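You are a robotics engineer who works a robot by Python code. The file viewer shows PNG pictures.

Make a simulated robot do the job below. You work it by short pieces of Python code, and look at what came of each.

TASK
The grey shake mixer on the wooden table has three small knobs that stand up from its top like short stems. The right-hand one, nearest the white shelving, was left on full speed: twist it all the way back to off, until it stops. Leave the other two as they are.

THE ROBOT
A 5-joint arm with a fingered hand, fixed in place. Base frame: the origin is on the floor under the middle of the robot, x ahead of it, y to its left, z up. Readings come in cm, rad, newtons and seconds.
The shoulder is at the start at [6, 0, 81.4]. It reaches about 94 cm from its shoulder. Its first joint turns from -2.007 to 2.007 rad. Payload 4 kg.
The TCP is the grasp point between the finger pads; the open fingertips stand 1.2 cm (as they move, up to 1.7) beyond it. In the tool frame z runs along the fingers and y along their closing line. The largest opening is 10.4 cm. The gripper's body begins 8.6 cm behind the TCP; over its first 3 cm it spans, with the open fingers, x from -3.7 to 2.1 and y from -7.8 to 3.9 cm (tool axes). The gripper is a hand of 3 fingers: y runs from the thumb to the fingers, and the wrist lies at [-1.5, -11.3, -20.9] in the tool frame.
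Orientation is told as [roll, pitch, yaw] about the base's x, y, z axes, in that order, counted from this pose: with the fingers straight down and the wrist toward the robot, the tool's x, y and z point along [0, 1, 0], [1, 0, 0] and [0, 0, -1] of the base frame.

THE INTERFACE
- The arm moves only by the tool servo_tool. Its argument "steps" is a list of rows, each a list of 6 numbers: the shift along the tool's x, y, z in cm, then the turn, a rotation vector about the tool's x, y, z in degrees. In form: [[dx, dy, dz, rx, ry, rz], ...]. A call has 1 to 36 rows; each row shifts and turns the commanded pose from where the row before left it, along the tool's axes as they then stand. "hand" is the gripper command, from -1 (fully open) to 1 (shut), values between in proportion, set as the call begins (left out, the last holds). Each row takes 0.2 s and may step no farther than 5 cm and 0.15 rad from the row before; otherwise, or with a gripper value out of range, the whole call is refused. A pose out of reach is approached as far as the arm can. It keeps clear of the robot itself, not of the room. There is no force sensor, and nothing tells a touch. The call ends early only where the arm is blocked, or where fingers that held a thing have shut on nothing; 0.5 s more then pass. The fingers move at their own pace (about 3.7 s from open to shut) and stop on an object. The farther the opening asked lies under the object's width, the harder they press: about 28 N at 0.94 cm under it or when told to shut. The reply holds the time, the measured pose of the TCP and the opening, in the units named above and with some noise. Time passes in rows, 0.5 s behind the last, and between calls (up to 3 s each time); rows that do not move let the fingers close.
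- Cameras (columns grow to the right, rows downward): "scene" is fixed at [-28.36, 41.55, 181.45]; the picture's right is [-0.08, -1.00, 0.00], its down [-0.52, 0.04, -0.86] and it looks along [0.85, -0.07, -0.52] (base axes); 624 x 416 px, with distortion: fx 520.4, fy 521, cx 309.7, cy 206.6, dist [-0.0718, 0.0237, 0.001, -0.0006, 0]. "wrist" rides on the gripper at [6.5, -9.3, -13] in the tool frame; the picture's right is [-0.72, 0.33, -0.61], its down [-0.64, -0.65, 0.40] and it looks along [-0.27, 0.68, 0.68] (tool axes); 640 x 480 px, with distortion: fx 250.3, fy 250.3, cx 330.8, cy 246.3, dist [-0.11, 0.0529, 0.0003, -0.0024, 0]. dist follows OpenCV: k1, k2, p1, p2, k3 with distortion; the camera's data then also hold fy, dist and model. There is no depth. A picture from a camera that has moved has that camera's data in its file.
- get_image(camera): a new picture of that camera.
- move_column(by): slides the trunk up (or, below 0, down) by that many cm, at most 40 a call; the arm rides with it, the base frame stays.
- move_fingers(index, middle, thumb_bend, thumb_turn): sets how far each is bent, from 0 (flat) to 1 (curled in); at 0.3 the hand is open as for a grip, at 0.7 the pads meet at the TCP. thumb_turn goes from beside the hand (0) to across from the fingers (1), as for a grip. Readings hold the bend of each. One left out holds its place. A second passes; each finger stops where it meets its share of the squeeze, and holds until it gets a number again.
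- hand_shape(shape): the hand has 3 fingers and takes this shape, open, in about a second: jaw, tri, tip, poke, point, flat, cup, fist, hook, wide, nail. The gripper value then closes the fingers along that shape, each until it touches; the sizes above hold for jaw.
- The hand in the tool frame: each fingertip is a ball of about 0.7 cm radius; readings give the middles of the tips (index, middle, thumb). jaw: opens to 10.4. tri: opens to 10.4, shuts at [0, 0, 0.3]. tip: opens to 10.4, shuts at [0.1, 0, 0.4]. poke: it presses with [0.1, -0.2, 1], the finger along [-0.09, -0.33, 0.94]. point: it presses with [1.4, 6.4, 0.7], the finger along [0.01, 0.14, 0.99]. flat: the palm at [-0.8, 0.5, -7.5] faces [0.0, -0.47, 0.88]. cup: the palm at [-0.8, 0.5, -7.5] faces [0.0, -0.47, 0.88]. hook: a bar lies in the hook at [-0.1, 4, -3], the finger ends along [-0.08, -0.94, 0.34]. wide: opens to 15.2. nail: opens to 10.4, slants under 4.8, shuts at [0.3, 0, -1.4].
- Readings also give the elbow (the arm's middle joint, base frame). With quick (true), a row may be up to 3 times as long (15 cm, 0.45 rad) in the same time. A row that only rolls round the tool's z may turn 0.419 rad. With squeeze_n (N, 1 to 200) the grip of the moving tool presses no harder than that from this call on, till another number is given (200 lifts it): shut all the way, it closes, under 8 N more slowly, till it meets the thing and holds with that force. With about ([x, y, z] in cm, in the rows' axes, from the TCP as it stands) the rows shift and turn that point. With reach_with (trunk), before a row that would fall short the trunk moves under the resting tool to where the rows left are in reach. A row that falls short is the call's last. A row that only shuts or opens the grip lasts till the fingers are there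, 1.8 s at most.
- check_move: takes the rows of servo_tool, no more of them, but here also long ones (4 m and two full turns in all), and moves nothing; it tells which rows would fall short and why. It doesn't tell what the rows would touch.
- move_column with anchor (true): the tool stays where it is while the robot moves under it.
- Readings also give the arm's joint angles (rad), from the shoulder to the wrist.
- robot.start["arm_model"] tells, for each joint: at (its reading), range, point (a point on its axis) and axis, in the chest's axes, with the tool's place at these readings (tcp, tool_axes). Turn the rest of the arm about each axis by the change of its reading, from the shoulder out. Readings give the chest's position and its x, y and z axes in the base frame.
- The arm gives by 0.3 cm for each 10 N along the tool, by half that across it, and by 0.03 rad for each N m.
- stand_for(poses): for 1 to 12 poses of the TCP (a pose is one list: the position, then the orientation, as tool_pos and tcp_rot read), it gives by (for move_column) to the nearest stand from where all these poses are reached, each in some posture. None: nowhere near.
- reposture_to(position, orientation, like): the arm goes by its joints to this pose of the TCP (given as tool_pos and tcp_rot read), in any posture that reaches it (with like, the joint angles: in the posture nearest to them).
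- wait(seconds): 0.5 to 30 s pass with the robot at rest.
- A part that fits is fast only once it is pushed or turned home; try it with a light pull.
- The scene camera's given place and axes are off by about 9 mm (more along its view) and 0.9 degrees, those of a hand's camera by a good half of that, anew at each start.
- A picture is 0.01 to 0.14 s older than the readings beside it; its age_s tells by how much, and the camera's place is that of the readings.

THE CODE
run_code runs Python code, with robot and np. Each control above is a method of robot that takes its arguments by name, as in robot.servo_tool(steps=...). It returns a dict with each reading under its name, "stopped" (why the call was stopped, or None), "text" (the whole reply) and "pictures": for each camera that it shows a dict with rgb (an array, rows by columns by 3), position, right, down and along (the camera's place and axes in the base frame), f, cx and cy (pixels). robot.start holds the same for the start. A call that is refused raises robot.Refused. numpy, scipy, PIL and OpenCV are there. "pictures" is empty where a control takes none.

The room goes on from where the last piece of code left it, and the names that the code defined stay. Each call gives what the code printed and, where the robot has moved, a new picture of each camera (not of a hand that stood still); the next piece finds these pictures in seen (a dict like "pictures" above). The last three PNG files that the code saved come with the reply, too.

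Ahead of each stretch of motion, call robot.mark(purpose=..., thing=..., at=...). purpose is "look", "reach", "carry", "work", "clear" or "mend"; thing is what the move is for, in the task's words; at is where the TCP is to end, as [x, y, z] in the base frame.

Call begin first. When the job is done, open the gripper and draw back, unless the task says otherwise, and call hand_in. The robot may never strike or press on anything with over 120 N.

Request:
begin()

```text
The code runs in /workdir/runs/start0.
clock: 0.0
tool_pos: [13.67, 27.34, 134.26]
tcp_rot: [0.054, -0.496, 1.187]
finger_gap: 10.37
shape: jaw
bend: [0.3, 0.3, 0.3, 0.97]
fingertips: [[0.6, 5.77, 0.33], [-1.06, 5.91, 0.43], [0.06, -5.94, 0.24]]
joint angles: [-1.236, -0.311, 0.0, 0.853, 0.0, 1.454, 0.052]
elbow: [3.81, -6.31, 114.97]
trunk travel left (down, up): [-32.7, 66.3]
chest position: [-0.0, -0.04, 81.44]
chest axes: [[1.0, 0.0, 0.0], [0.0, 1.0, -0.0001], [0.0, 0.0001, 1.0]]
at 0 s; pictures: scene, wrist
```

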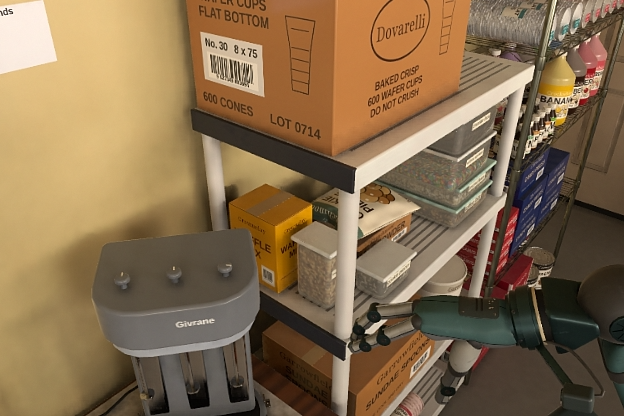

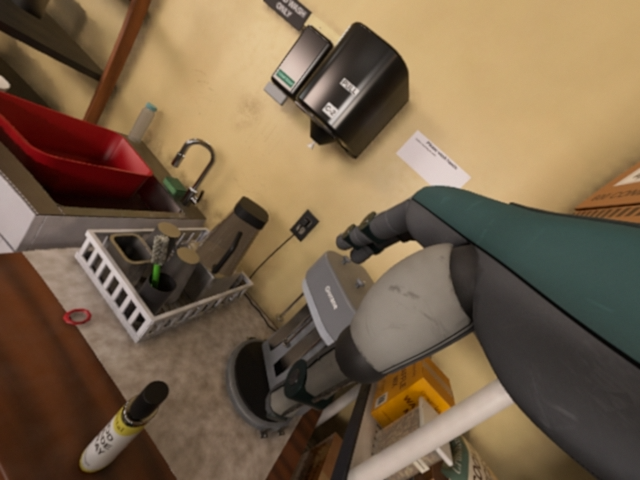

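```python
import json
s=robot.start
for k,v in s.items():
    if k!='pictures': print(k, v)
for c,p in s['pictures'].items():
    print(c,{k:v for k,v in p.items() if k!='rgb'})
from PIL import Image
im=Image.fromarray(s['pictures']['scene']['rgb'])
im.crop((80,210,280,416)).resize((1000,1030),Image.BICUBIC).save('a.png')
im=Image.fromarray(s['pictures']['wrist']['rgb'])
im.crop((220,200,420,450)).resize((1000,1250),Image.BICUBIC).save('b.png')
```

```text
stopped None
text clock: 0.0
tool_pos: [13.67, 27.34, 134.26]
tcp_rot: [0.054, -0.496, 1.187]
finger_gap: 10.37
shape: jaw
bend: [0.3, 0.3, 0.3, 0.97]
fingertips: [[0.6, 5.77, 0.33], [-1.06, 5.91, 0.43], [0.06, -5.94, 0.24]]
joint angles: [-1.236, -0.311, 0.0, 0.853, 0.0, 1.454, 0.052]
elbow: [3.81, -6.31, 114.97]
trunk travel left (down, up): [-32.7, 66.3]
chest position: [-0.0, -0.04, 81.44]
chest axes: [[1.0, 0.0, 0.0], [0.0, 1.0, -0.0001], [0.0, 0.0001, 1.0]]
clock 0.0
tool_pos [13.67, 27.34, 134.26]
tcp_rot [0.054, -0.496, 1.187]
finger_gap 10.37
shape jaw
bend [0.3, 0.3, 0.3, 0.97]
fingertips [[0.6, 5.77, 0.33], [-1.06, 5.91, 0.43], [0.06, -5.94, 0.24]]
joint angles [-1.236, -0.311, 0.0, 0.853, 0.0, 1.454, 0.052]
elbow [3.81, -6.31, 114.97]
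trunk travel left (down, up) [-32.7, 66.3]
chest position [-0.0, -0.04, 81.44]
chest axes [[1.0, 0.0, 0.0], [0.0, 1.0, -0.0001], [0.0, 0.0001, 1.0]]
arm_model {'at': [-1.23587, -0.30997, 0.0, 0.85399, 0.0, 1.45334, 0.05271], 'range': [[-1.95477, 1.95477], [-0.31416, 2.70526], [0.0, 0.0], [0.03491, 2.56563], [0.0, 0.0], [-2.00713, 2.00713], [-3.00197, 3.00197]], 'point': [[6.0, -0.01, -9.99], [6.0, -0.01, 0.01], [4.98, -2.94, 9.7], [3.77, -6.43, 33.47], [4.65, -3.9, 45.11], [8.75, 7.89, 65.74], [10.85, 13.9, 62.85]], 'axis': [[0.0, 0.0001, -1.0], [-0.9444, 0.3287, 0.0], [0.0, 0.0, 0.0], [-0.9444, 0.3287, 0.0], [0.0, 0.0, 0.0], [-0.9444, 0.3287, 0.0], [0.2992, 0.8598, -0.4137]], 'slides': [False, False, False, False, False, False, False], 'tcp': [13.73, 27.34, 52.87], 'tool_axes': [[-0.936, 0.3488, 0.048], [0.3283, 0.8152, 0.4771], [0.1273, 0.4623, -0.8775]]}
scene {'position': array([-28.36,  41.55, 181.45]), 'right': array([-0.0788, -0.9969,  0.    ]), 'down': array([-0.5163,  0.0408, -0.8554]), 'along': array([ 0.8528, -0.0674, -0.5179]), 'f': 520.4, 'cx': 309.7, 'cy': 206.6, 'fy': 521.0, 'dist': array([-0.0718,  0.0237,  0.001 , -0.0006,  0.    ]), 'model': 'radial', 'age_s': 0.05}
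wrist {'position': array([  2.87,  16.09, 141.48]), 'right': array([ 0.7018, -0.2692,  0.6595]), 'down': array([ 0.4364, -0.5692, -0.6968]), 'along': array([ 0.5629,  0.7769, -0.282 ]), 'f': 250.3, 'cx': 330.8, 'cy': 246.3, 'fy': 250.3, 'dist': array([-0.11  ,  0.0529,  0.0003, -0.0024,  0.    ]), 'model': 'radial', 'age_s': 0.049}
at 0 s; pictures: a.png, b.png
```

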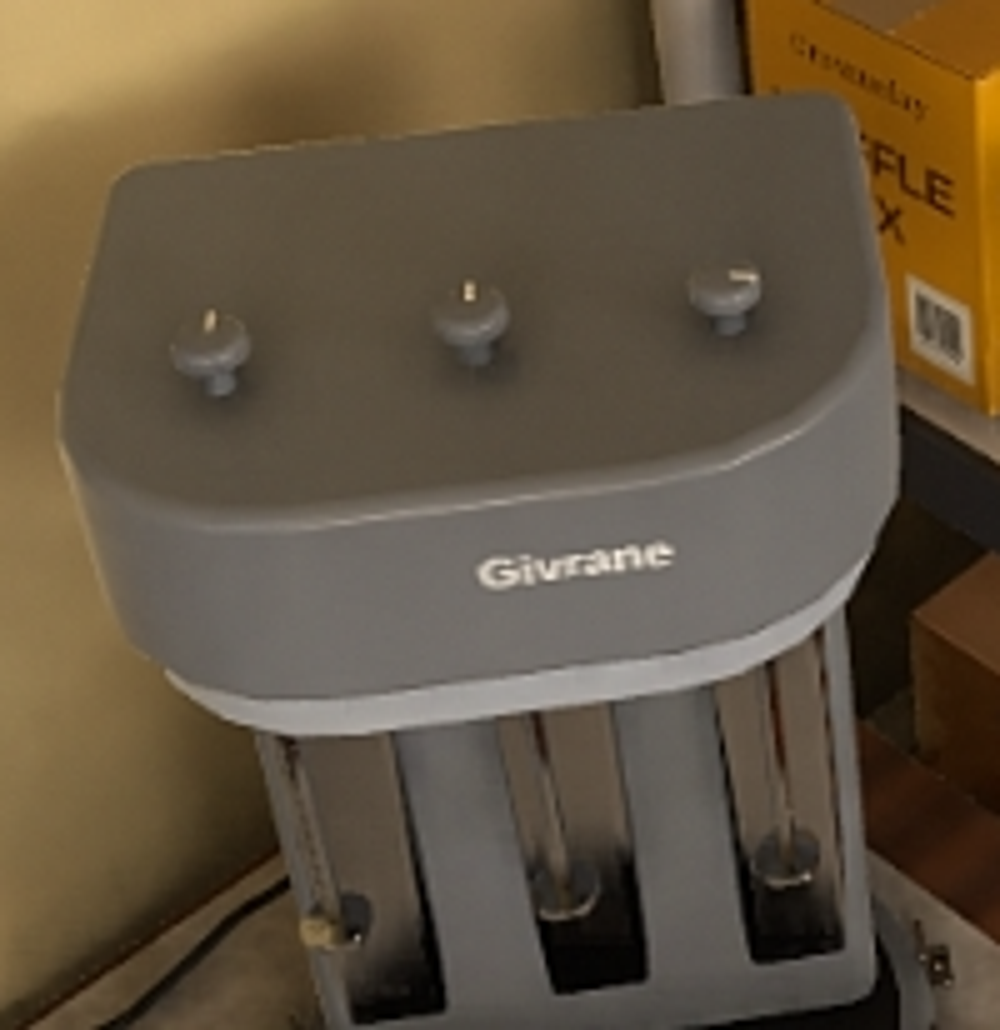

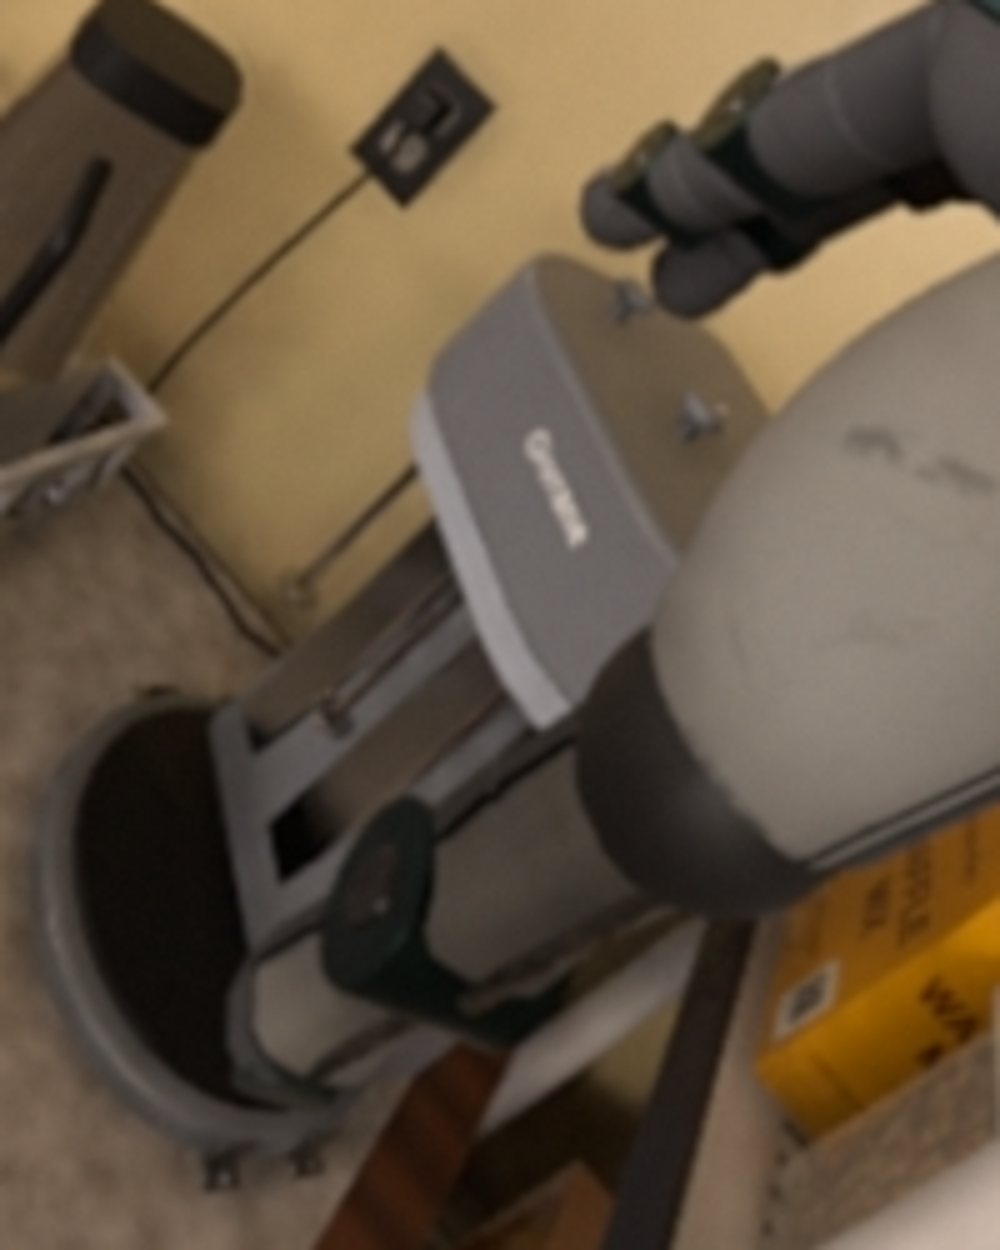

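```python
import cv2
from scipy.spatial.transform import Rotation as Rot
def ray(p,uv):
    K=np.array([[p['f'],0,p['cx']],[0,p['fy'],p['cy']],[0,0,1]])
    n=cv2.undistortPointsIter(np.array([[uv]],float),K,np.array(p['dist'],float),None,None,(3,100,1e-9))[0,0]
    d=n[0]*np.array(p['right'])+n[1]*np.array(p['down'])+np.array(p['along'])
    return np.array(p['position'],float),d/np.linalg.norm(d)
def proj(p,X):
    X=np.atleast_2d(np.array(X,float))
    K=np.array([[p['f'],0,p['cx']],[0,p['fy'],p['cy']],[0,0,1]])
    R=np.array([p['right'],p['down'],p['along']])
    Xc=(X-np.array(p['position']))@R.T
    return cv2.projectPoints(Xc,np.zeros(3),np.zeros(3),K,np.array(p['dist'],float))[0][:,0]
def tri(rs):
    A=np.zeros((3,3));b=np.zeros(3)
    for o,d in rs:
        M=np.eye(3)-np.outer(d,d);A+=M;b+=M@o
    X=np.linalg.solve(A,b)
    return X,[round(float(np.linalg.norm(np.cross(X-o,d))),2) for o,d in rs]
def onz(p,uv,z):
    o,d=ray(p,uv);return o+d*(z-o[2])/d[2]
S0=s['pictures']['scene'];W0=s['pictures']['wrist']
sa=lambda x,y:(80+x/5-.5,210+y/5-.5)
wb=lambda x,y:(220+x/5-.5,200+y/5-.5)
np.set_printoptions(precision=3,suppress=True)
for n,a,b in [('L',(210,345),(630,298)),('M',(471,315),(703,412)),('G',(490,577),(538,440)),('e',(665,552),(578,538)),('spindle',(320,932),(332,715)),('foot',(935,965),(308,1163))]:
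    print(n,tri([ray(S0,sa(*a)),ray(W0,wb(*b))]))
ims=[robot.get_image(camera='scene')['pictures']['scene']['rgb'].astype(float) for i in range(8)]
avg=np.mean(ims,0).astype(np.uint8)
Image.fromarray(avg).crop((105,250,245,300)).resize((1400,500),Image.BICUBIC).save('a.png')
Image.fromarray(avg).resize((1560,1040),Image.BICUBIC).save('b.png')
S0avg=avg
```

```text
L (array([ 49.177,  70.39 , 120.681]), [0.19, 0.19])
M (array([ 50.254,  60.825, 120.837]), [0.31, 0.31])
G (array([ 42.179,  59.77 , 115.378]), [0.44, 0.44])
e (array([ 42.985,  53.599, 115.214]), [0.29, 0.29])
spindle (array([62.934, 76.969, 72.79 ]), [1.21, 1.21])
foot (array([60.787, 45.79 , 68.128]), [0.08, 0.08])
at 0 s; pictures: a.png, b.png
```

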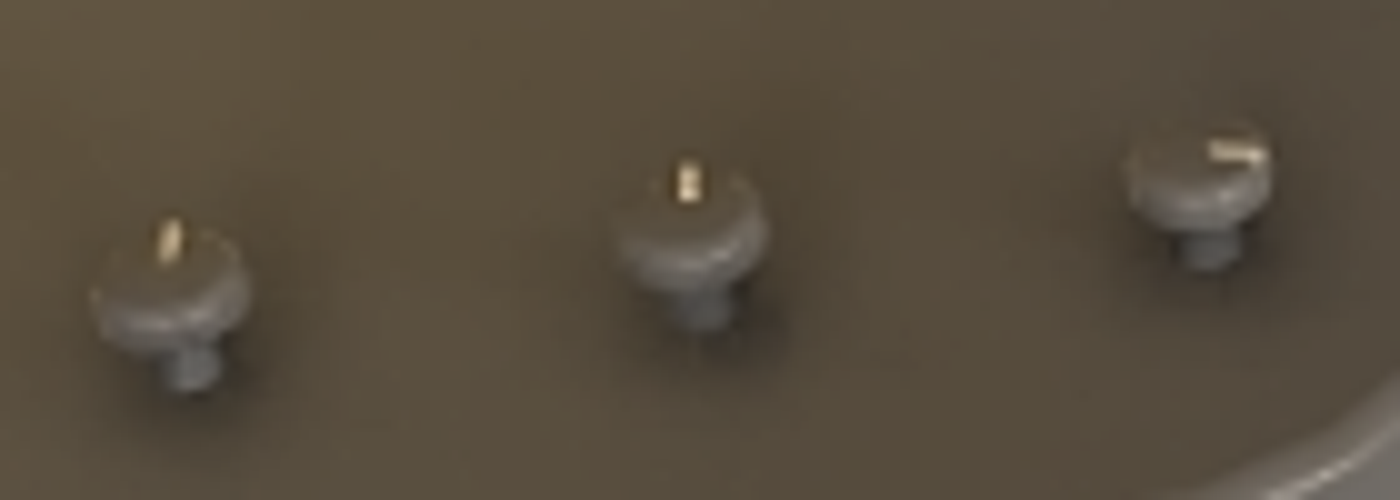

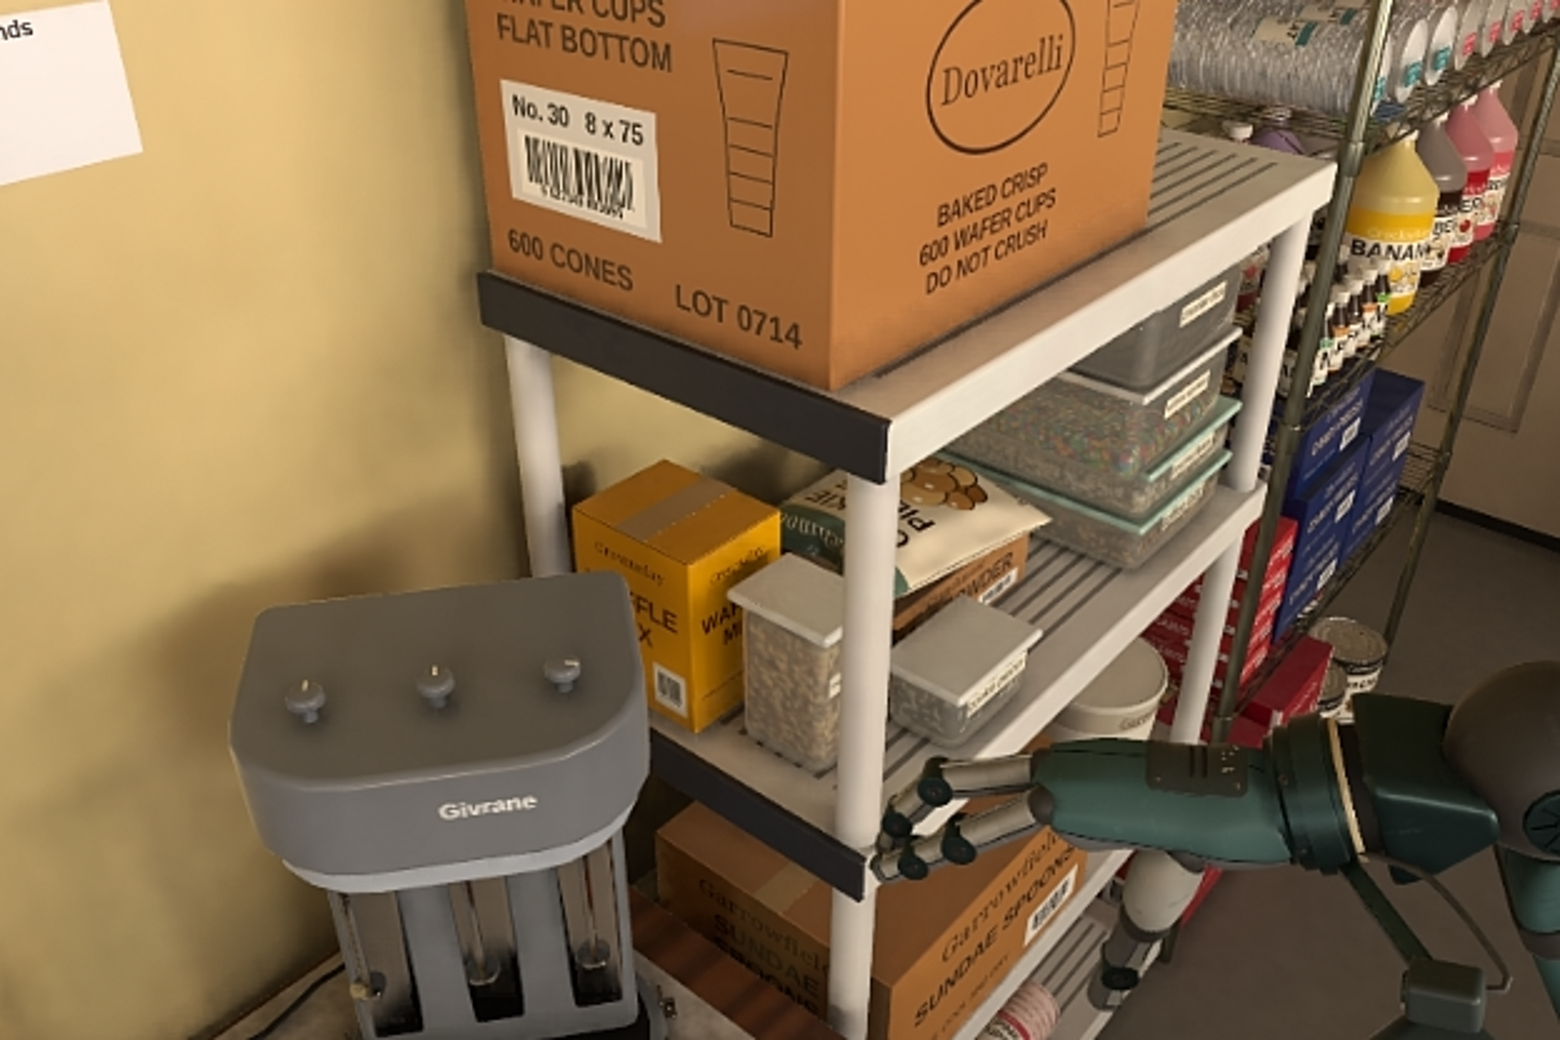

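```python
sc=lambda x,y:(105+x/10-.5,250+y/10-.5)
sb=lambda x,y:(x/2.5-.5,y/2.5-.5)
for n,c,a,b in [('L',(170,280),(167,262),(174,220)),('M',(690,218),(688,202),(688,162)),('R',(1199,165),(1210,150),(1267,156))]:
    C,A,B=[onz(S0,sc(*q),121.2) for q in (c,a,b)]
    print(n,C,A,B,np.degrees(np.arctan2(*(B-A)[[1,0]])))
# shelf post
def hline(p,uvs):
    return [(ray(p,u)[0][:2],ray(p,u)[1][:2]/np.linalg.norm(ray(p,u)[1][:2])) for u in uvs]
ls=hline(S0,[sb(872,520),sb(860,820)])+hline(W0,[(380,466),(500,395)])
print(ls)
A=sum(np.eye(2)-np.outer(d,d) for o,d in ls);b=sum((np.eye(2)-np.outer(d,d))@o for o,d in ls)
post=np.linalg.solve(A,b);print('post',post)
o,d=ray(S0,sb(888,422));t=(post[0]-3-o[0])/d[0];top=o+t*d;print('top corner',top)
for q in [(480,272),(1335,165),(833,390),(492,268)]: print(onz(S0,sb(*q),top[2]))
for q in [(258,612),(622,572),(645,690),(570,752),(300,787),(230,745)]: print('mixer',onz(S0,sb(*q),119))
am=s['arm_model']
def fk(q,chest):
    R=np.eye(3);t=np.zeros(3)
    for i in range(7):
        ax=np.array(am['axis'][i]);
        if np.linalg.norm(ax)<.5: continue
        ax=ax/np.linalg.norm(ax);p=np.array(am['point'][i])
        Ri=Rot.from_rotvec(ax*(q[i]-am['at'][i])).as_matrix()
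        t=t+R@(p-Ri@p);R=R@Ri
    T=Rot.from_matrix(np.array(am['tool_axes']).T).as_matrix()
    return R@np.array(am['tcp'])+t+np.array(chest),R@T
R0=np.array([[0,1,0],[1,0,0],[0,0,-1.]]).T
def Rof(r): return Rot.from_euler('xyz',r['tcp_rot']).as_matrix()@R0
print(fk(s['joint angles'],s['chest position']),Rof(s))
T=Rot.from_matrix(np.array(am['tool_axes']).T).as_matrix()
AX=T.T@np.array(am['axis'][6]);WR=T.T@(np.array(am['point'][5])-am['tcp']);print(AX,WR,T.T@(np.array(am['point'][6])-am['tcp']))
tips=np.array(s['tool_pos'])+np.array(s['fingertips'])@Rof(s).T
print(proj(S0,tips),proj(W0,tips))
W0avg=np.mean([robot.get_image(camera='wrist')['pictures']['wrist']['rgb'].astype(float) for i in range(8)],0).astype(np.uint8)
from PIL import ImageDraw
def view(img,p,box,k,name,balls=(),pts=()):
    im=Image.fromarray(img).crop(box).resize(((box[2]-box[0])*k,(box[3]-box[1])*k),Image.BICUBIC)
    d=ImageDraw.Draw(im)
    f=lambda uv:[((u+.5-box[0])*k,(v+.5-box[1])*k) for u,v in uv]
    for c,r in balls:
        n=c-p['position'];n/=np.linalg.norm(n);e=np.cross(n,[0,0,1]);e/=np.linalg.norm(e);g=np.cross(n,e)
        d.line(f(proj(p,[c+r*(e*np.cos(a)+g*np.sin(a)) for a in np.linspace(0,2*np.pi,40)])),fill=(255,0,0))
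    for X in pts:
        x,y=f(proj(p,X))[0];d.ellipse((x-2,y-2,x+2,y+2),fill=(0,255,0))
    im.save(name)
view(S0avg,S0,(335,290,485,416),8,'a.png',[(t,.7) for t in tips])
view(W0avg,W0,(250,200,410,430),6,'b.png',[(t,.7) for t in tips])
```

```text
L [ 48.523  70.204 121.2  ] [ 49.063  70.381 121.2  ] [ 50.322  70.533 121.2  ] 6.922354833431545
M [ 49.685  60.837 121.2  ] [ 50.174  60.943 121.2  ] [ 51.409  61.118 121.2  ] 8.059623898485476
R [ 50.596  51.438 121.2  ] [ 51.045  51.258 121.2  ] [ 50.777  50.17  121.2  ] -103.83861801529416
[(array([-28.36,  41.55]), array([ 0.986, -0.165])), (array([-28.36,  41.55]), array([ 0.986, -0.167])), (array([ 2.87, 16.09]), array([0.986, 0.168])), (array([ 2.87, 16.09]), array([0.986, 0.164]))]
post [62.94 26.21]
top corner [ 59.94   25.896 136.007]
[ 95.519  61.068 136.007]
[126.7   -41.67  136.007]
[ 65.899  29.451 136.007]
[ 96.544  59.999 136.007]
mixer [ 62.766  77.74  119.   ]
mixer [ 66.474  47.418 119.   ]
mixer [ 50.036  45.324 119.   ]
mixer [ 43.371  50.649 119.   ]
mixer [ 41.036  69.3   119.   ]
mixer [ 45.864  75.464 119.   ]
(array([ 13.702,  27.222, 134.36 ]), array([[-0.936,  0.327,  0.128],
       [ 0.348,  0.815,  0.463],
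       [ 0.047,  0.478, -0.877]])) [[-0.936  0.329  0.128]
 [ 0.35   0.816  0.461]
 [ 0.047  0.476 -0.878]]
[0.    0.602 0.799] [ -1.506 -11.351 -20.92 ] [ -1.513  -7.14  -15.338]
[[358.183 338.464]
 [359.514 329.082]
 [441.057 386.889]] [[343.18  238.238]
 [356.524 250.257]
 [286.809 382.738]]
at 0 s; pictures: a.png, b.png
```

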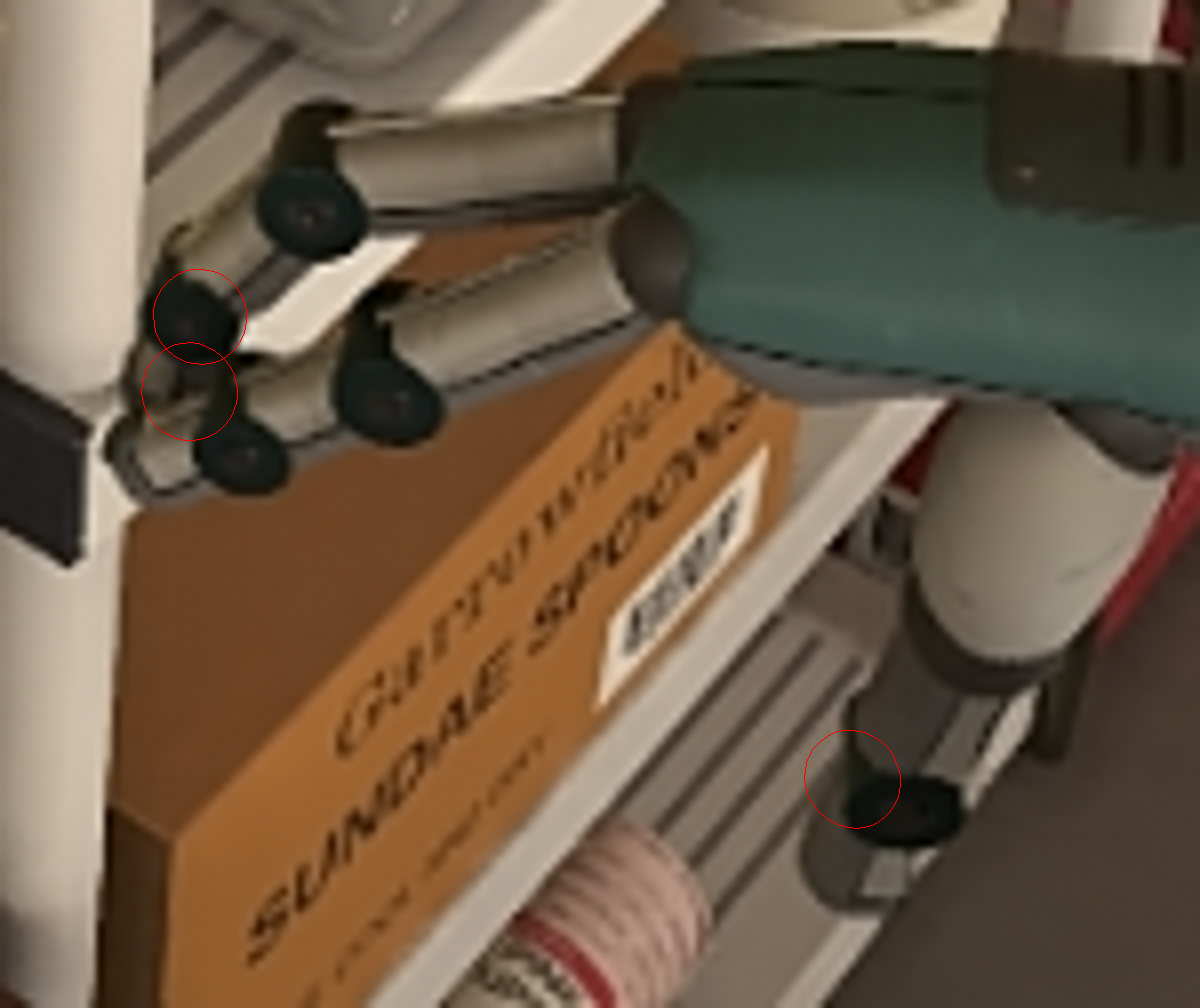

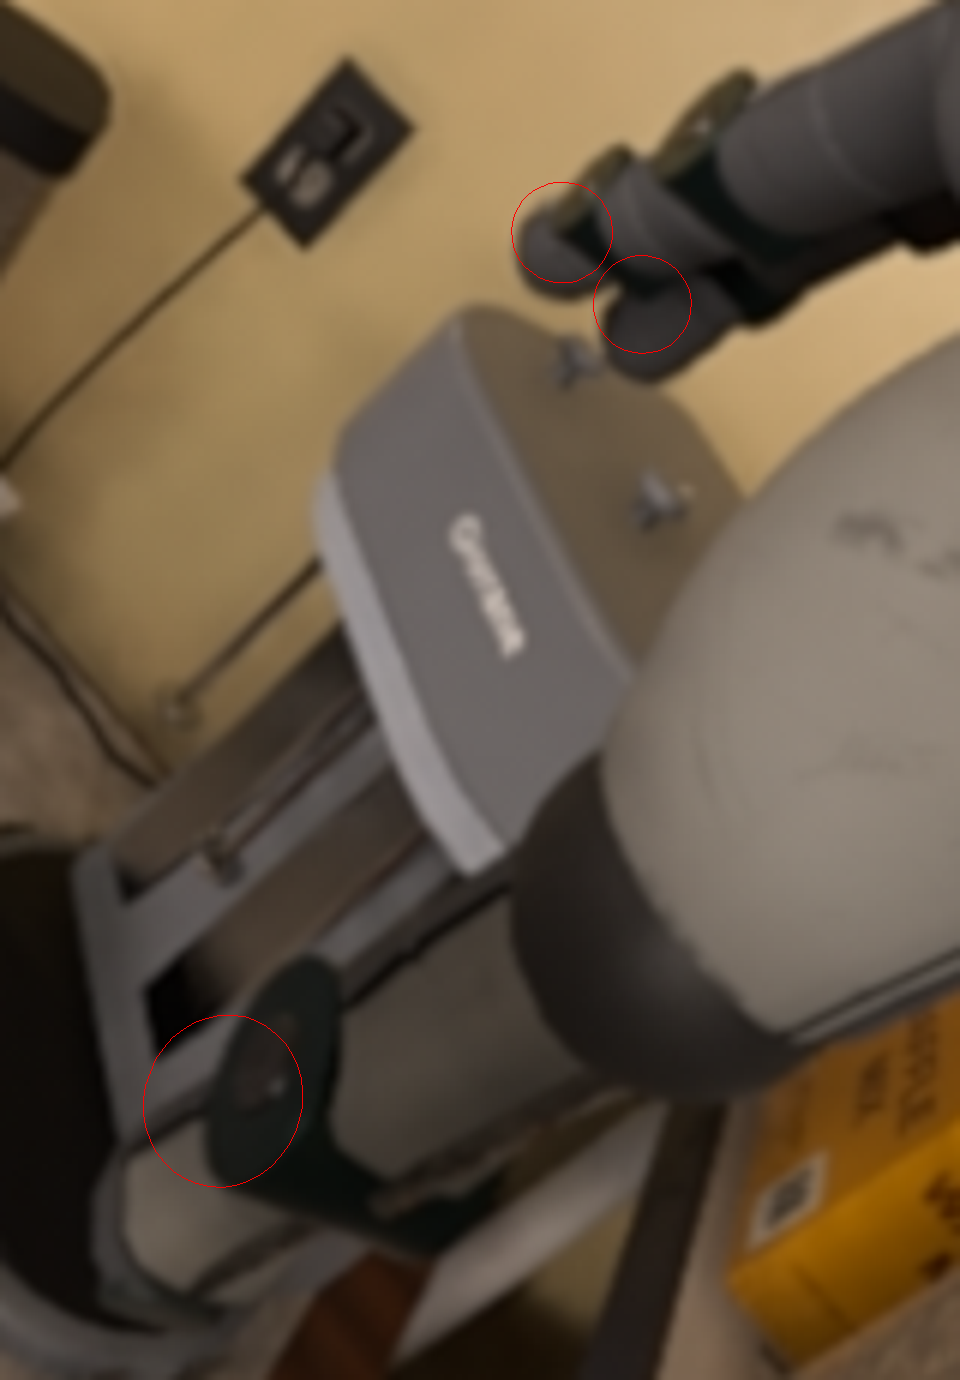

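```python
from scipy.optimize import least_squares
AX=AX/np.linalg.norm(AX)
def ik(X,t,roll,chest,pt=(0,0,0)):
    # tool point pt at X, roll axis t degrees from straight down, last joint at roll degrees
    def mk(v): return [v[0],v[1],0,v[2],0,v[3],np.radians(roll)]
    def f(v):
        P,R=fk(mk(v),chest);a=R@AX
        rad=np.array([np.cos(-v[0]),np.sin(-v[0]),0])
        return np.r_[P+R@np.array(pt)-X,np.degrees(np.arctan2(a@rad,-a[2]))-t]
    r=least_squares(f,[-np.arctan2(X[1],X[0]-6),.3,1.0,1.2],xtol=1e-12,ftol=1e-12)
    q=mk(r.x);return (np.array(q),)+fk(q,chest)+(np.abs(r.fun).max(),)
def rows_of(poses):
    out=[]
    for (P0,Ra),(P1,Rb) in zip(poses[:-1],poses[1:]):
        out.append([float(x) for x in np.r_[Ra.T@(P1-P0),np.degrees(Rot.from_matrix(Ra.T@Rb).as_rotvec())]])
    return out
Rs=Rof(s);camP=Rs.T@(W0['position']-s['tool_pos']);camR=np.array([W0['right'],W0['down'],W0['along']])@Rs
def wcam(P,R):
    p={k:v for k,v in W0.items() if k!='rgb'};p['position']=P+R@camP;p['right'],p['down'],p['along']=camR@R.T;return p
K=np.array([50.8,51.4,120.8]);ch0=np.array(s['chest position']);ch1=ch0+[0,0,40]
for X,t,ro,ch in [([33,40.5,129.5],64,25,ch0),([33,40.5,129.5],64,25,ch1),([36,38.5,129.5],64,30,ch0),([44,47,128],42,45,ch1),([50,51,125.5],25,58,ch1),(K,22,58,ch1),(K,22,0,ch1),(K,22,-62,ch1)]:
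    q,P,R,e=ik(np.array(X),t,ro,ch);print(q,round(e,3),proj(wcam(P,R),K),wcam(P,R)['position'],R[:,1])
```

```text
[-0.925  0.044  0.     0.776  0.     1.205  0.436] 0.0 [[335.506 266.473]] [ 20.611  33.622 139.223] [0.786 0.482 0.387]
[-0.925 -0.243  0.     2.297  0.    -0.03   0.436] 0.0 [[335.504 266.471]] [ 20.611  33.623 139.223] [0.786 0.482 0.387]
[-0.847  0.035  0.     0.797  0.     1.193  0.524] 0.0 [[304.664 256.942]] [ 23.471  32.579 139.663] [0.858 0.368 0.358]
[-0.833  0.212  0.     1.672  0.     0.524  0.785] 0.0 [[317.891 259.392]] [ 36.039  44.725 143.059] [ 0.971  0.228 -0.069]
[-0.803  0.599  0.     1.085  0.     1.021  1.012] 0.0 [[319.687 293.697]] [ 46.651  52.074 142.321] [ 0.93  -0.011 -0.367]
[-0.799  0.682  0.     1.067  0.     1.009  1.012] 0.0 [[327.661 295.707]] [ 48.071  53.121 137.68 ] [ 0.916 -0.03  -0.399]
[-0.832  0.804  0.     0.825  0.     1.128  0.   ] 0.0 [[327.661 295.707]] [ 42.193  51.611 135.673] [ 0.65   0.714 -0.259]
[-0.89   0.778  0.     0.876  0.     1.103 -1.082] 0.0 [[327.661 295.707]] [ 41.181  44.863 133.452] [-0.187  0.889 -0.417]
at 0 s; pictures: none, as the robot has not moved
```

```python
def state(r):
    R=Rof(r);P=np.array(r['tool_pos']);q=r['joint angles'];a=R@AX
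    rad=np.array([np.cos(-q[0]),np.sin(-q[0]),0])
    return P,R,np.degrees(np.arctan2(a@rad,-a[2])),np.degrees(q[6])
def ease(n):
    v=np.minimum(np.minimum(np.arange(1,n+1),np.arange(n,0,-1)),2.5);return np.cumsum(v)/v.sum()
def path(r,X,t,ro,n,pt=(0,0,0),start=None):
    P,R,t0,r0=state(r)
    if start is not None: P,R,t0,r0=start
    X0=P+R@np.array(pt);poses=[(P,R)]
    for u in ease(n):
        q,Pi,Ri,e=ik(X0+(np.array(X)-X0)*u,t0+(t-t0)*u,r0+(ro-r0)*u,np.array(r['chest position']),pt)
        assert e<1e-3
        poses.append((Pi,Ri))
    return rows_of(poses),poses
rows,poses=path(s,[34.5,40,129.5],64,27,10)
c=robot.check_move(steps=rows);print(c['text'])
print(np.array(rows))
```

```text
every row is in reach
fingertips at the last pose, as now bent (base frame): [[39.0, 43.2, 131.7], [40.0, 42.0, 131.0], [29.7, 37.6, 127.2]]
[[-0.728  0.71   0.604 -0.006  0.037  2.096]
 [-1.403  1.473  1.207 -0.101  0.003  4.371]
 [-1.609  1.967  1.512 -0.216  0.234  5.061]
 [-1.435  2.096  1.513 -0.285  0.451  4.68 ]
 [-1.272  2.199  1.513 -0.329  0.634  4.359]
 [-1.118  2.281  1.513 -0.356  0.787  4.09 ]
 [-0.974  2.346  1.513 -0.371  0.915  3.863]
 [-0.838  2.398  1.514 -0.376  1.024  3.672]
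 [-0.568  1.95   1.213 -0.3    0.885  2.819]
 [-0.245  0.985  0.607 -0.149  0.462  1.374]]
at 0 s; pictures: scene, wrist
```

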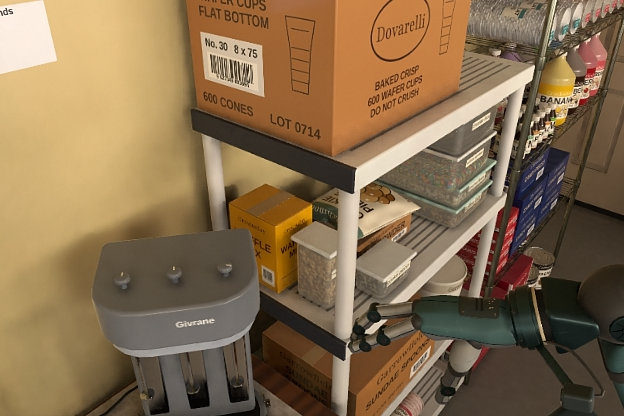

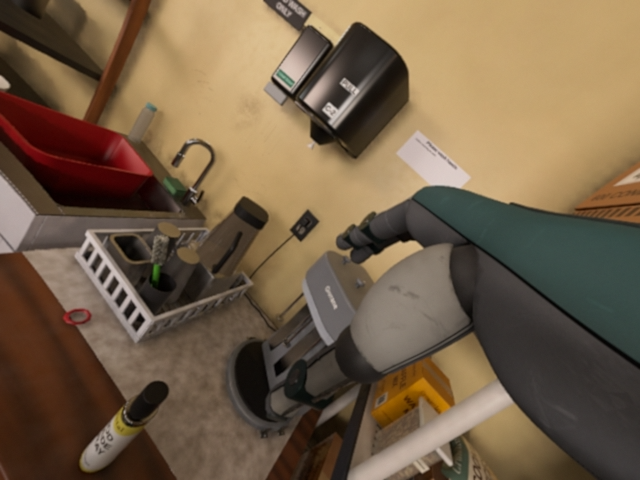

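```python
robot.mark(purpose='reach',thing='right-hand knob of the shake mixer',at=[34.5,40,129.5])
r1=robot.servo_tool(steps=rows);print(r1['text'])
def snap(n=6):
    out={}
    for c in ('scene','wrist'):
        ps=[robot.get_image(camera=c) for i in range(n)]
        p=dict(ps[-1]['pictures'][c]);p['rgb']=np.mean([x['pictures'][c]['rgb'].astype(float) for x in ps],0).round().astype(np.uint8)
        out[c]=p;out['r']=ps[-1]
    return out
V1=snap();print(V1['r']['text'])
```

```text
clock: 3.1
tool_pos: [34.73, 40.06, 129.68]
tcp_rot: [0.453, -0.384, 0.489]
finger_gap: 10.39
shape: jaw
bend: [0.3, 0.3, 0.3, 0.97]
fingertips: [[0.6, 5.77, 0.33], [-1.06, 5.91, 0.43], [0.06, -5.94, 0.24]]
joint angles: [-0.89, 0.079, 0.0, 0.721, 0.0, 1.229, 0.471]
elbow: [10.1, 5.21, 114.77]
joints allow a turn about the tool's z of: [0.0, 0.0]
trunk travel left (down, up): [-32.7, 66.3]
chest position: [0.01, -0.03, 81.44]
chest axes: [[1.0, 0.0, -0.0001], [0.0, 1.0, -0.0002], [0.0001, 0.0002, 1.0]]
taken
at 3 s; pictures: scene, wrist
```

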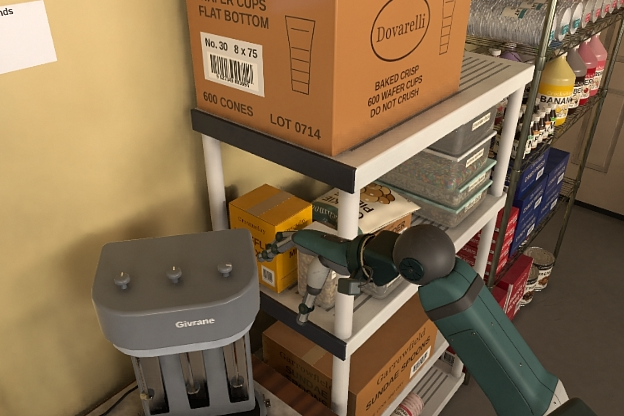

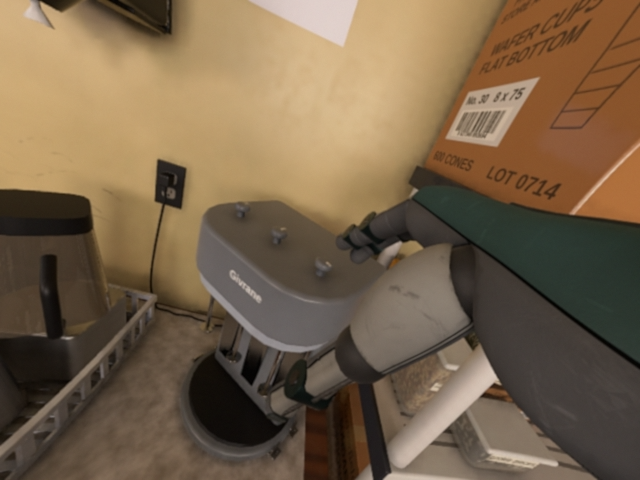

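```python
W1=V1['wrist'];S1=V1['scene']
def tipsof(r): return np.array(r['tool_pos'])+np.array(r['fingertips'])@Rof(r).T
view(W1['rgb'],W1,(190,185,390,335),7,'a.png')
view(S1['rgb'],S1,(240,220,340,335),10,'b.png',[(t,.7) for t in tipsof(r1)])
view(W1['rgb'],W1,(250,340,350,440),10,'c.png',[(t,.7) for t in tipsof(r1)])
print(proj(S1,tipsof(r1)))
print({k:v for k,v in W1.items() if k!='rgb'});print({k:v for k,v in r1['pictures']['wrist'].items() if k!='rgb'} if r1['pictures'] else None)
print(fk(r1['joint angles'],r1['chest position']),Rof(r1))
```

```text
[[266.261 254.662]
 [273.021 253.957]
 [305.052 314.075]]
{'position': array([ 22.19,  33.69, 139.61]), 'right': array([ 0.621, -0.706,  0.341]), 'down': array([-0.135, -0.525, -0.841]), 'along': array([ 0.772,  0.476, -0.421]), 'f': 250.3, 'cx': 330.8, 'cy': 246.3, 'fy': 250.3, 'dist': array([-0.11 ,  0.053,  0.   , -0.002,  0.   ]), 'model': 'radial', 'age_s': 0.051}
None
(array([ 34.733,  40.092, 129.755]), array([[-0.566,  0.819,  0.089],
       [ 0.717,  0.436,  0.544],
       [ 0.407,  0.372, -0.834]])) [[-0.567  0.819  0.092]
 [ 0.717  0.436  0.545]
 [ 0.406  0.375 -0.834]]
at 3 s; pictures: a.png, b.png, c.png
```

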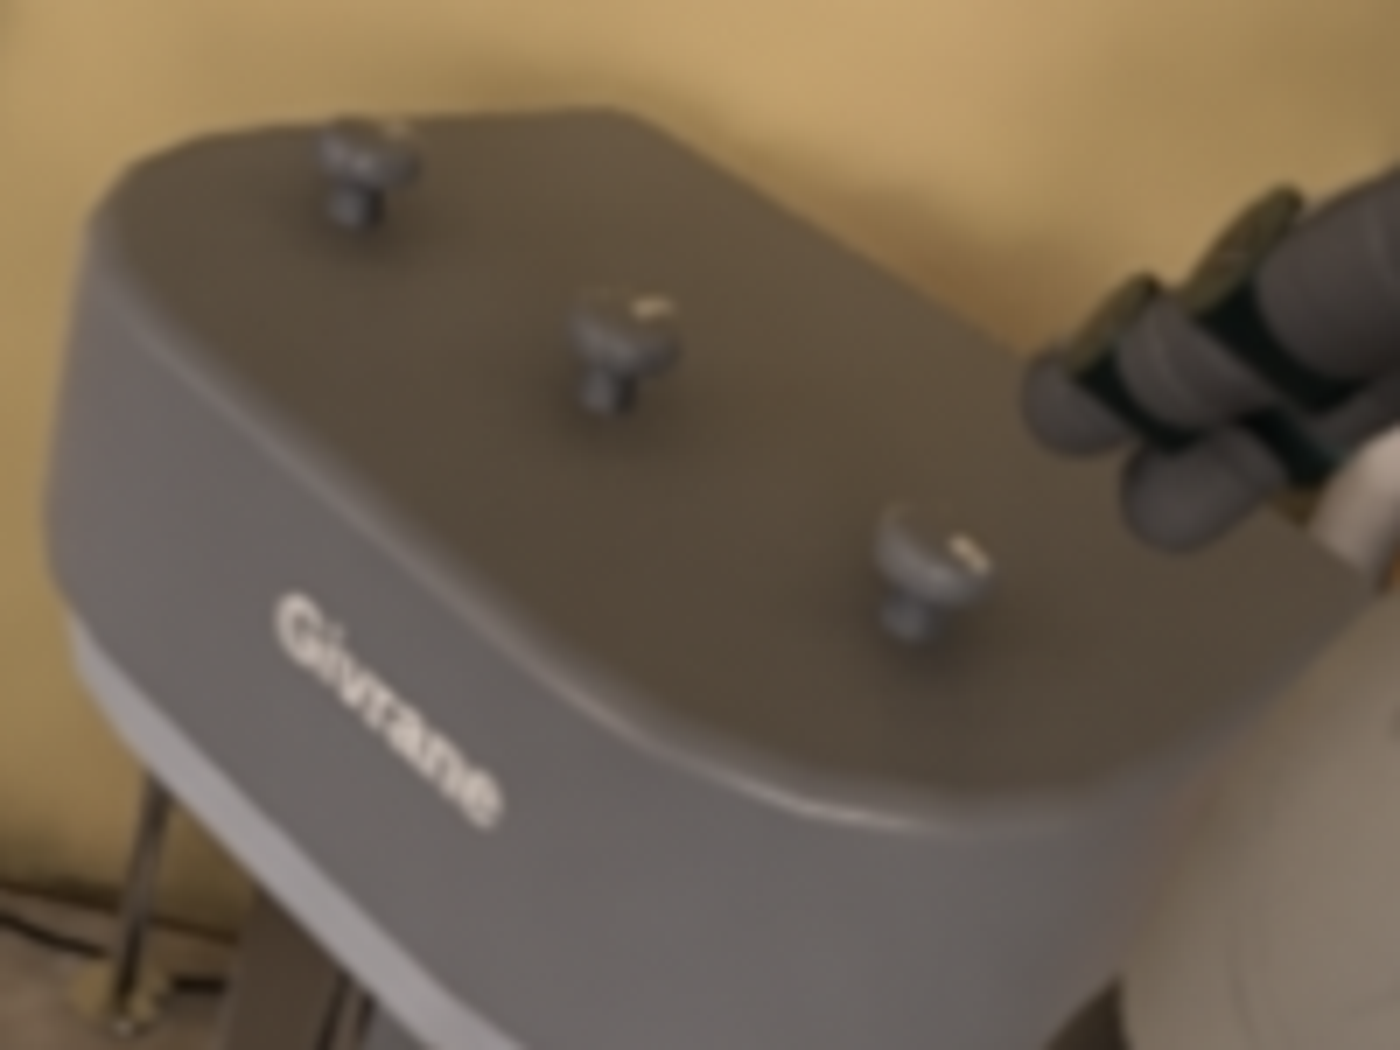

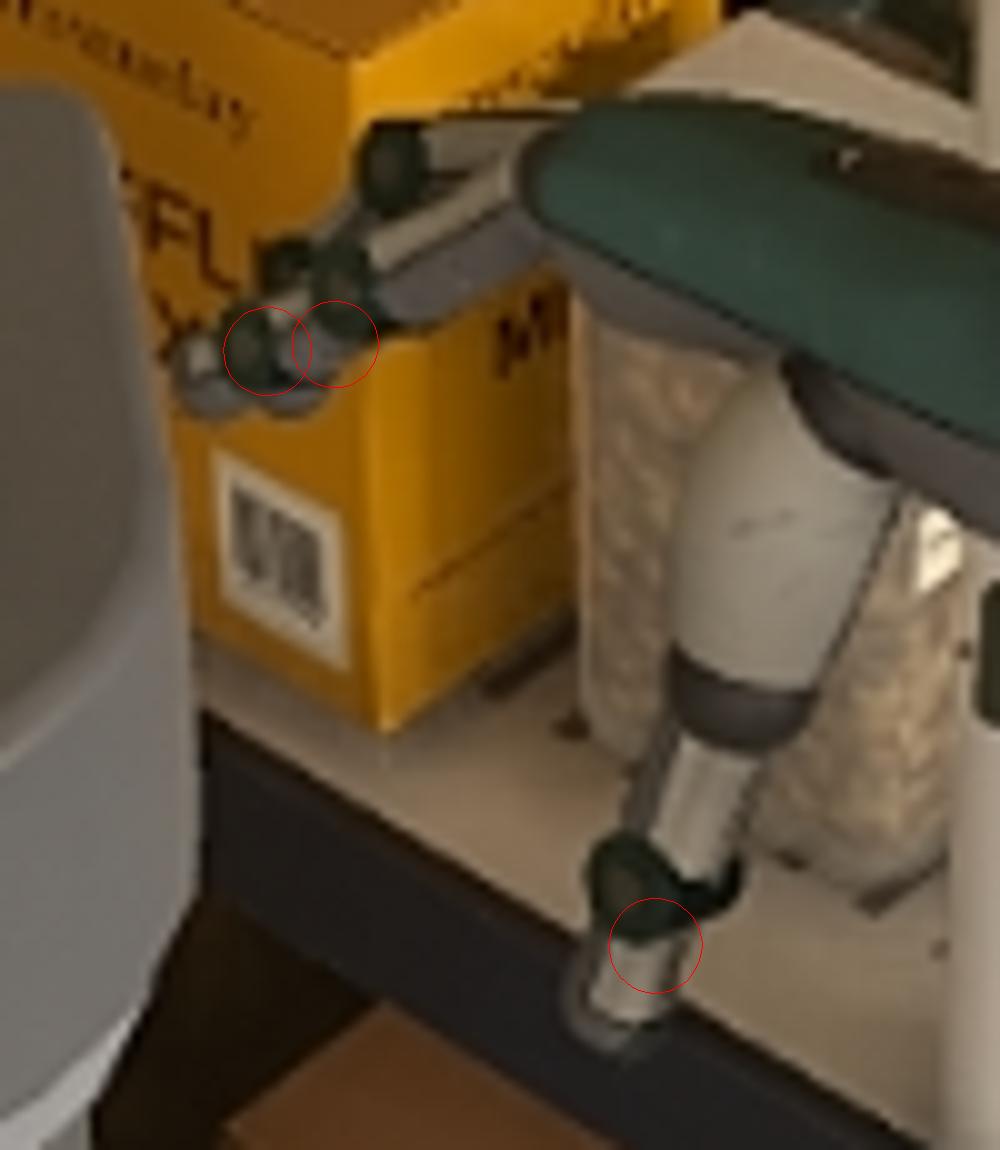

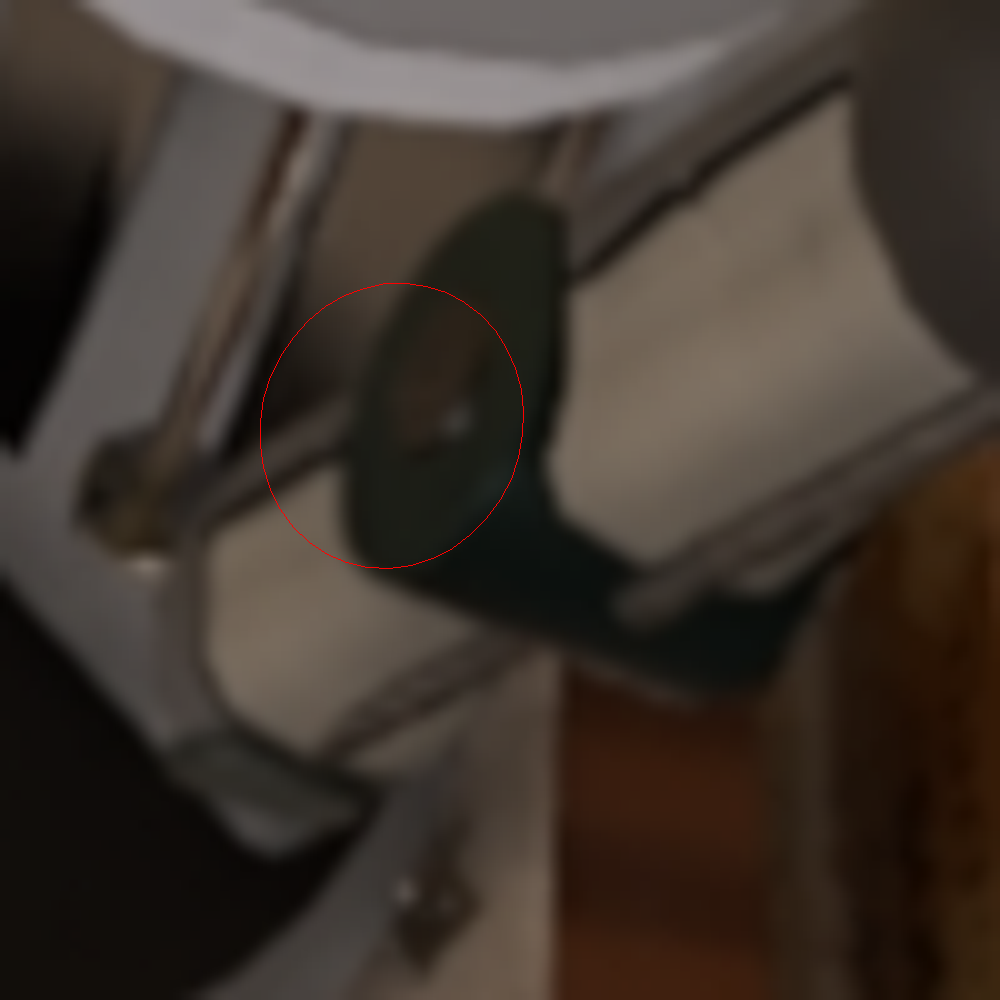

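```python
Z=lambda x0,y0,k:(lambda x,y:(x0+x/k-.5,y0+y/k-.5))
w1=Z(190,185,7);s1=Z(240,220,10);s0=Z(335,290,8)
cams={'S':S0,'W0':W0,'W1':W1}
obs=[('S','mL',sc(170,240),.3),('S','mM',sc(689,183),.3),('S','mR',sc(1238,153),.3),
('S','hL',sc(172,290),.5),('S','hM',sc(692,230),.5),('S','hR',sc(1200,176),.5),('S','G',sa(492,577),.5),('S','e',sa(662,552),.5),
('W1','mL',w1(398,127),.5),('W1','mM',w1(651,307),.4),('W1','mR',w1(968,552),.4),('W1','hL',w1(368,153),.5),('W1','hM',w1(626,332),.5),('W1','hR',w1(934,556),.5),('W1','G',w1(297,628),.5),('W1','e',w1(484,803),.5),
('W0','mM',wb(722,408),.5),('W0','hL',wb(630,298),.7),('W0','hM',wb(702,412),.6),('W0','G',wb(538,443),.6),('W0','e',wb(577,537),.6),
('S','c1',sb(500,80),.7),('S','c2',sb(655,113),.7),('S','c3',sb(661,242),.7),('S','c4',sb(513,204),.7),('S','pp',sb(142,151),.7),
('W1','c1',(468,91),1.2),('W1','c2',(541,77),1.2),('W1','c3',(492,149),1.2),('W1','c4',(446,139),1.2),('W1','pp',(343,46),1.2)]
t0=tipsof(s);t1=tipsof(r1)
fixed=[('S',t0[0],s0(155,460),1),('S',t0[1],s0(168,385),1.5),('S',t0[2],s0(852,858),1.2),('S',t1[0],s1(217,377),.7),('S',t1[1],s1(288,375),.7),('S',t1[2],s1(612,1003),.8),
('W1',t1[0],w1(1078,400),.7),('W1',t1[1],w1(1178,495),.7),('W1',t1[2],(280.5,397),3)]
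def corr(p,v):
    q=dict(p);R=np.array([p['right'],p['down'],p['along']])
    q['position']=np.array(p['position'])+R.T@v[:3]
    q['right'],q['down'],q['along']=Rot.from_rotvec(np.radians(v[3:])).as_matrix().T@R
    return q
def ba(verbose=True):
    names=sorted({o[1] for o in obs if sum(x[1]==o[1] for x in obs)>1})
    X0=[tri([ray(cams[c],uv) for c,n,uv,_ in obs if n==m])[0] for m in names]
    wk=[c for c in cams if c!='S'];nw=len(wk)
    def cc(v):
        d={'S':corr(cams['S'],v[:6])}
        for i,c in enumerate(wk): d[c]=corr(cams[c],v[6:12]+v[12+6*i:18+6*i])
        return d
    def f(v):
        C=cc(v);X=dict(zip(names,v[12+6*nw:].reshape(-1,3)))
        res=[(proj(C[c],X[n])[0]-uv)/sg for c,n,uv,sg in obs if n in X]+[(proj(C[c],P)[0]-uv)/sg for c,P,uv,sg in fixed]
        return np.r_[np.concatenate(res),v[:12]/np.array([.7,.7,1.2,.7,.7,.7,.4,.4,.6,.4,.4,.4]),v[12:12+6*nw]/np.tile([.04,.04,.04,.1,.1,.1],nw)]
    r=least_squares(f,np.r_[np.zeros(12+6*nw),np.ravel(X0)],diff_step=None)
    sd=np.sqrt(np.diag(np.linalg.inv(r.jac.T@r.jac)))
    X=dict(zip(names,r.x[12+6*nw:].reshape(-1,3)))
    if verbose:
        print('cost',2*r.cost,len(r.fun)-len(r.x),'max',np.abs(r.fun).max(),np.abs(r.fun).argmax()//2);print(r.x[:12],sd[:12])
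        for n,e in zip(names,sd[12+6*nw:].reshape(-1,3)): print(n,X[n],e)
    return X,cc(r.x),r.x
X,C,vv=ba()
```

```text
cost 33.66683604683336 41 max 2.0695219170049013 28
[ 0.558 -0.651  2.312 -0.278  0.012 -0.187  0.133 -0.227  0.935  0.454
 -0.    -0.317] [0.364 0.357 0.362 0.245 0.256 0.281 0.102 0.112 0.178 0.241 0.203 0.263]
G [ 40.434  58.115 117.322] [0.226 0.19  0.224]
c1 [ 83.515  54.788 156.39 ] [0.801 0.312 0.215]
c2 [ 71.321  42.034 156.485] [0.555 0.222 0.179]
c3 [ 72.303  42.304 146.066] [0.66  0.205 0.206]
c4 [ 83.071  54.552 146.154] [0.888 0.3   0.267]
e [ 41.022  52.346 117.379] [0.223 0.163 0.224]
hL [ 46.746  68.084 122.733] [0.3   0.243 0.234]
hM [ 47.856  59.151 122.754] [0.287 0.197 0.215]
hR [ 48.798  50.21  122.724] [0.327 0.164 0.238]
mL [ 47.412  68.13  123.395] [0.299 0.224 0.228]
mM [ 48.449  59.191 123.353] [0.269 0.175 0.199]
mR [ 48.683  49.469 123.338] [0.279 0.134 0.202]
pp [ 69.17   79.075 155.343] [0.645 0.409 0.239]
at 3 s; pictures: none, as the robot has not moved
```

```python
HOV=[50.0,49.8,128.6]
robot.mark(purpose='reach',thing='right-hand knob of the shake mixer',at=HOV)
r2=robot.move_column(by=40,anchor=True);print(r2['text'],r2['stopped'])
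if r2['stopped'] is None and r2['chest position'][2]>120:
    rows,poses=path(r2,HOV,24,58,12)
    c=robot.check_move(steps=rows);print(c['text'],np.abs(rows).max(0))
    if 'every row is in reach' in c['text']:
        r3=robot.servo_tool(steps=rows);print(r3['text']);V2=snap()
```

```text
clock: 5.8
tool_pos: [34.78, 40.04, 129.74]
tcp_rot: [0.453, -0.384, 0.489]
finger_gap: 10.39
shape: jaw
bend: [0.3, 0.3, 0.3, 0.97]
fingertips: [[0.6, 5.77, 0.33], [-1.06, 5.91, 0.43], [0.06, -5.94, 0.24]]
joint angles: [-0.888, 0.075, 0.0, 0.726, 0.0, 1.227, 0.469]
elbow: [9.96, 4.88, 114.94]
out of reach, approached as far as the arm can: row 1
trunk travel left (down, up): [-32.7, 66.3]
chest position: [-0.0, -0.04, 81.44]
chest axes: [[1.0, 0.0, 0.0], [0.0, 1.0, -0.0001], [0.0, 0.0001, 1.0]] None
at 6 s; pictures: scene, wrist
```

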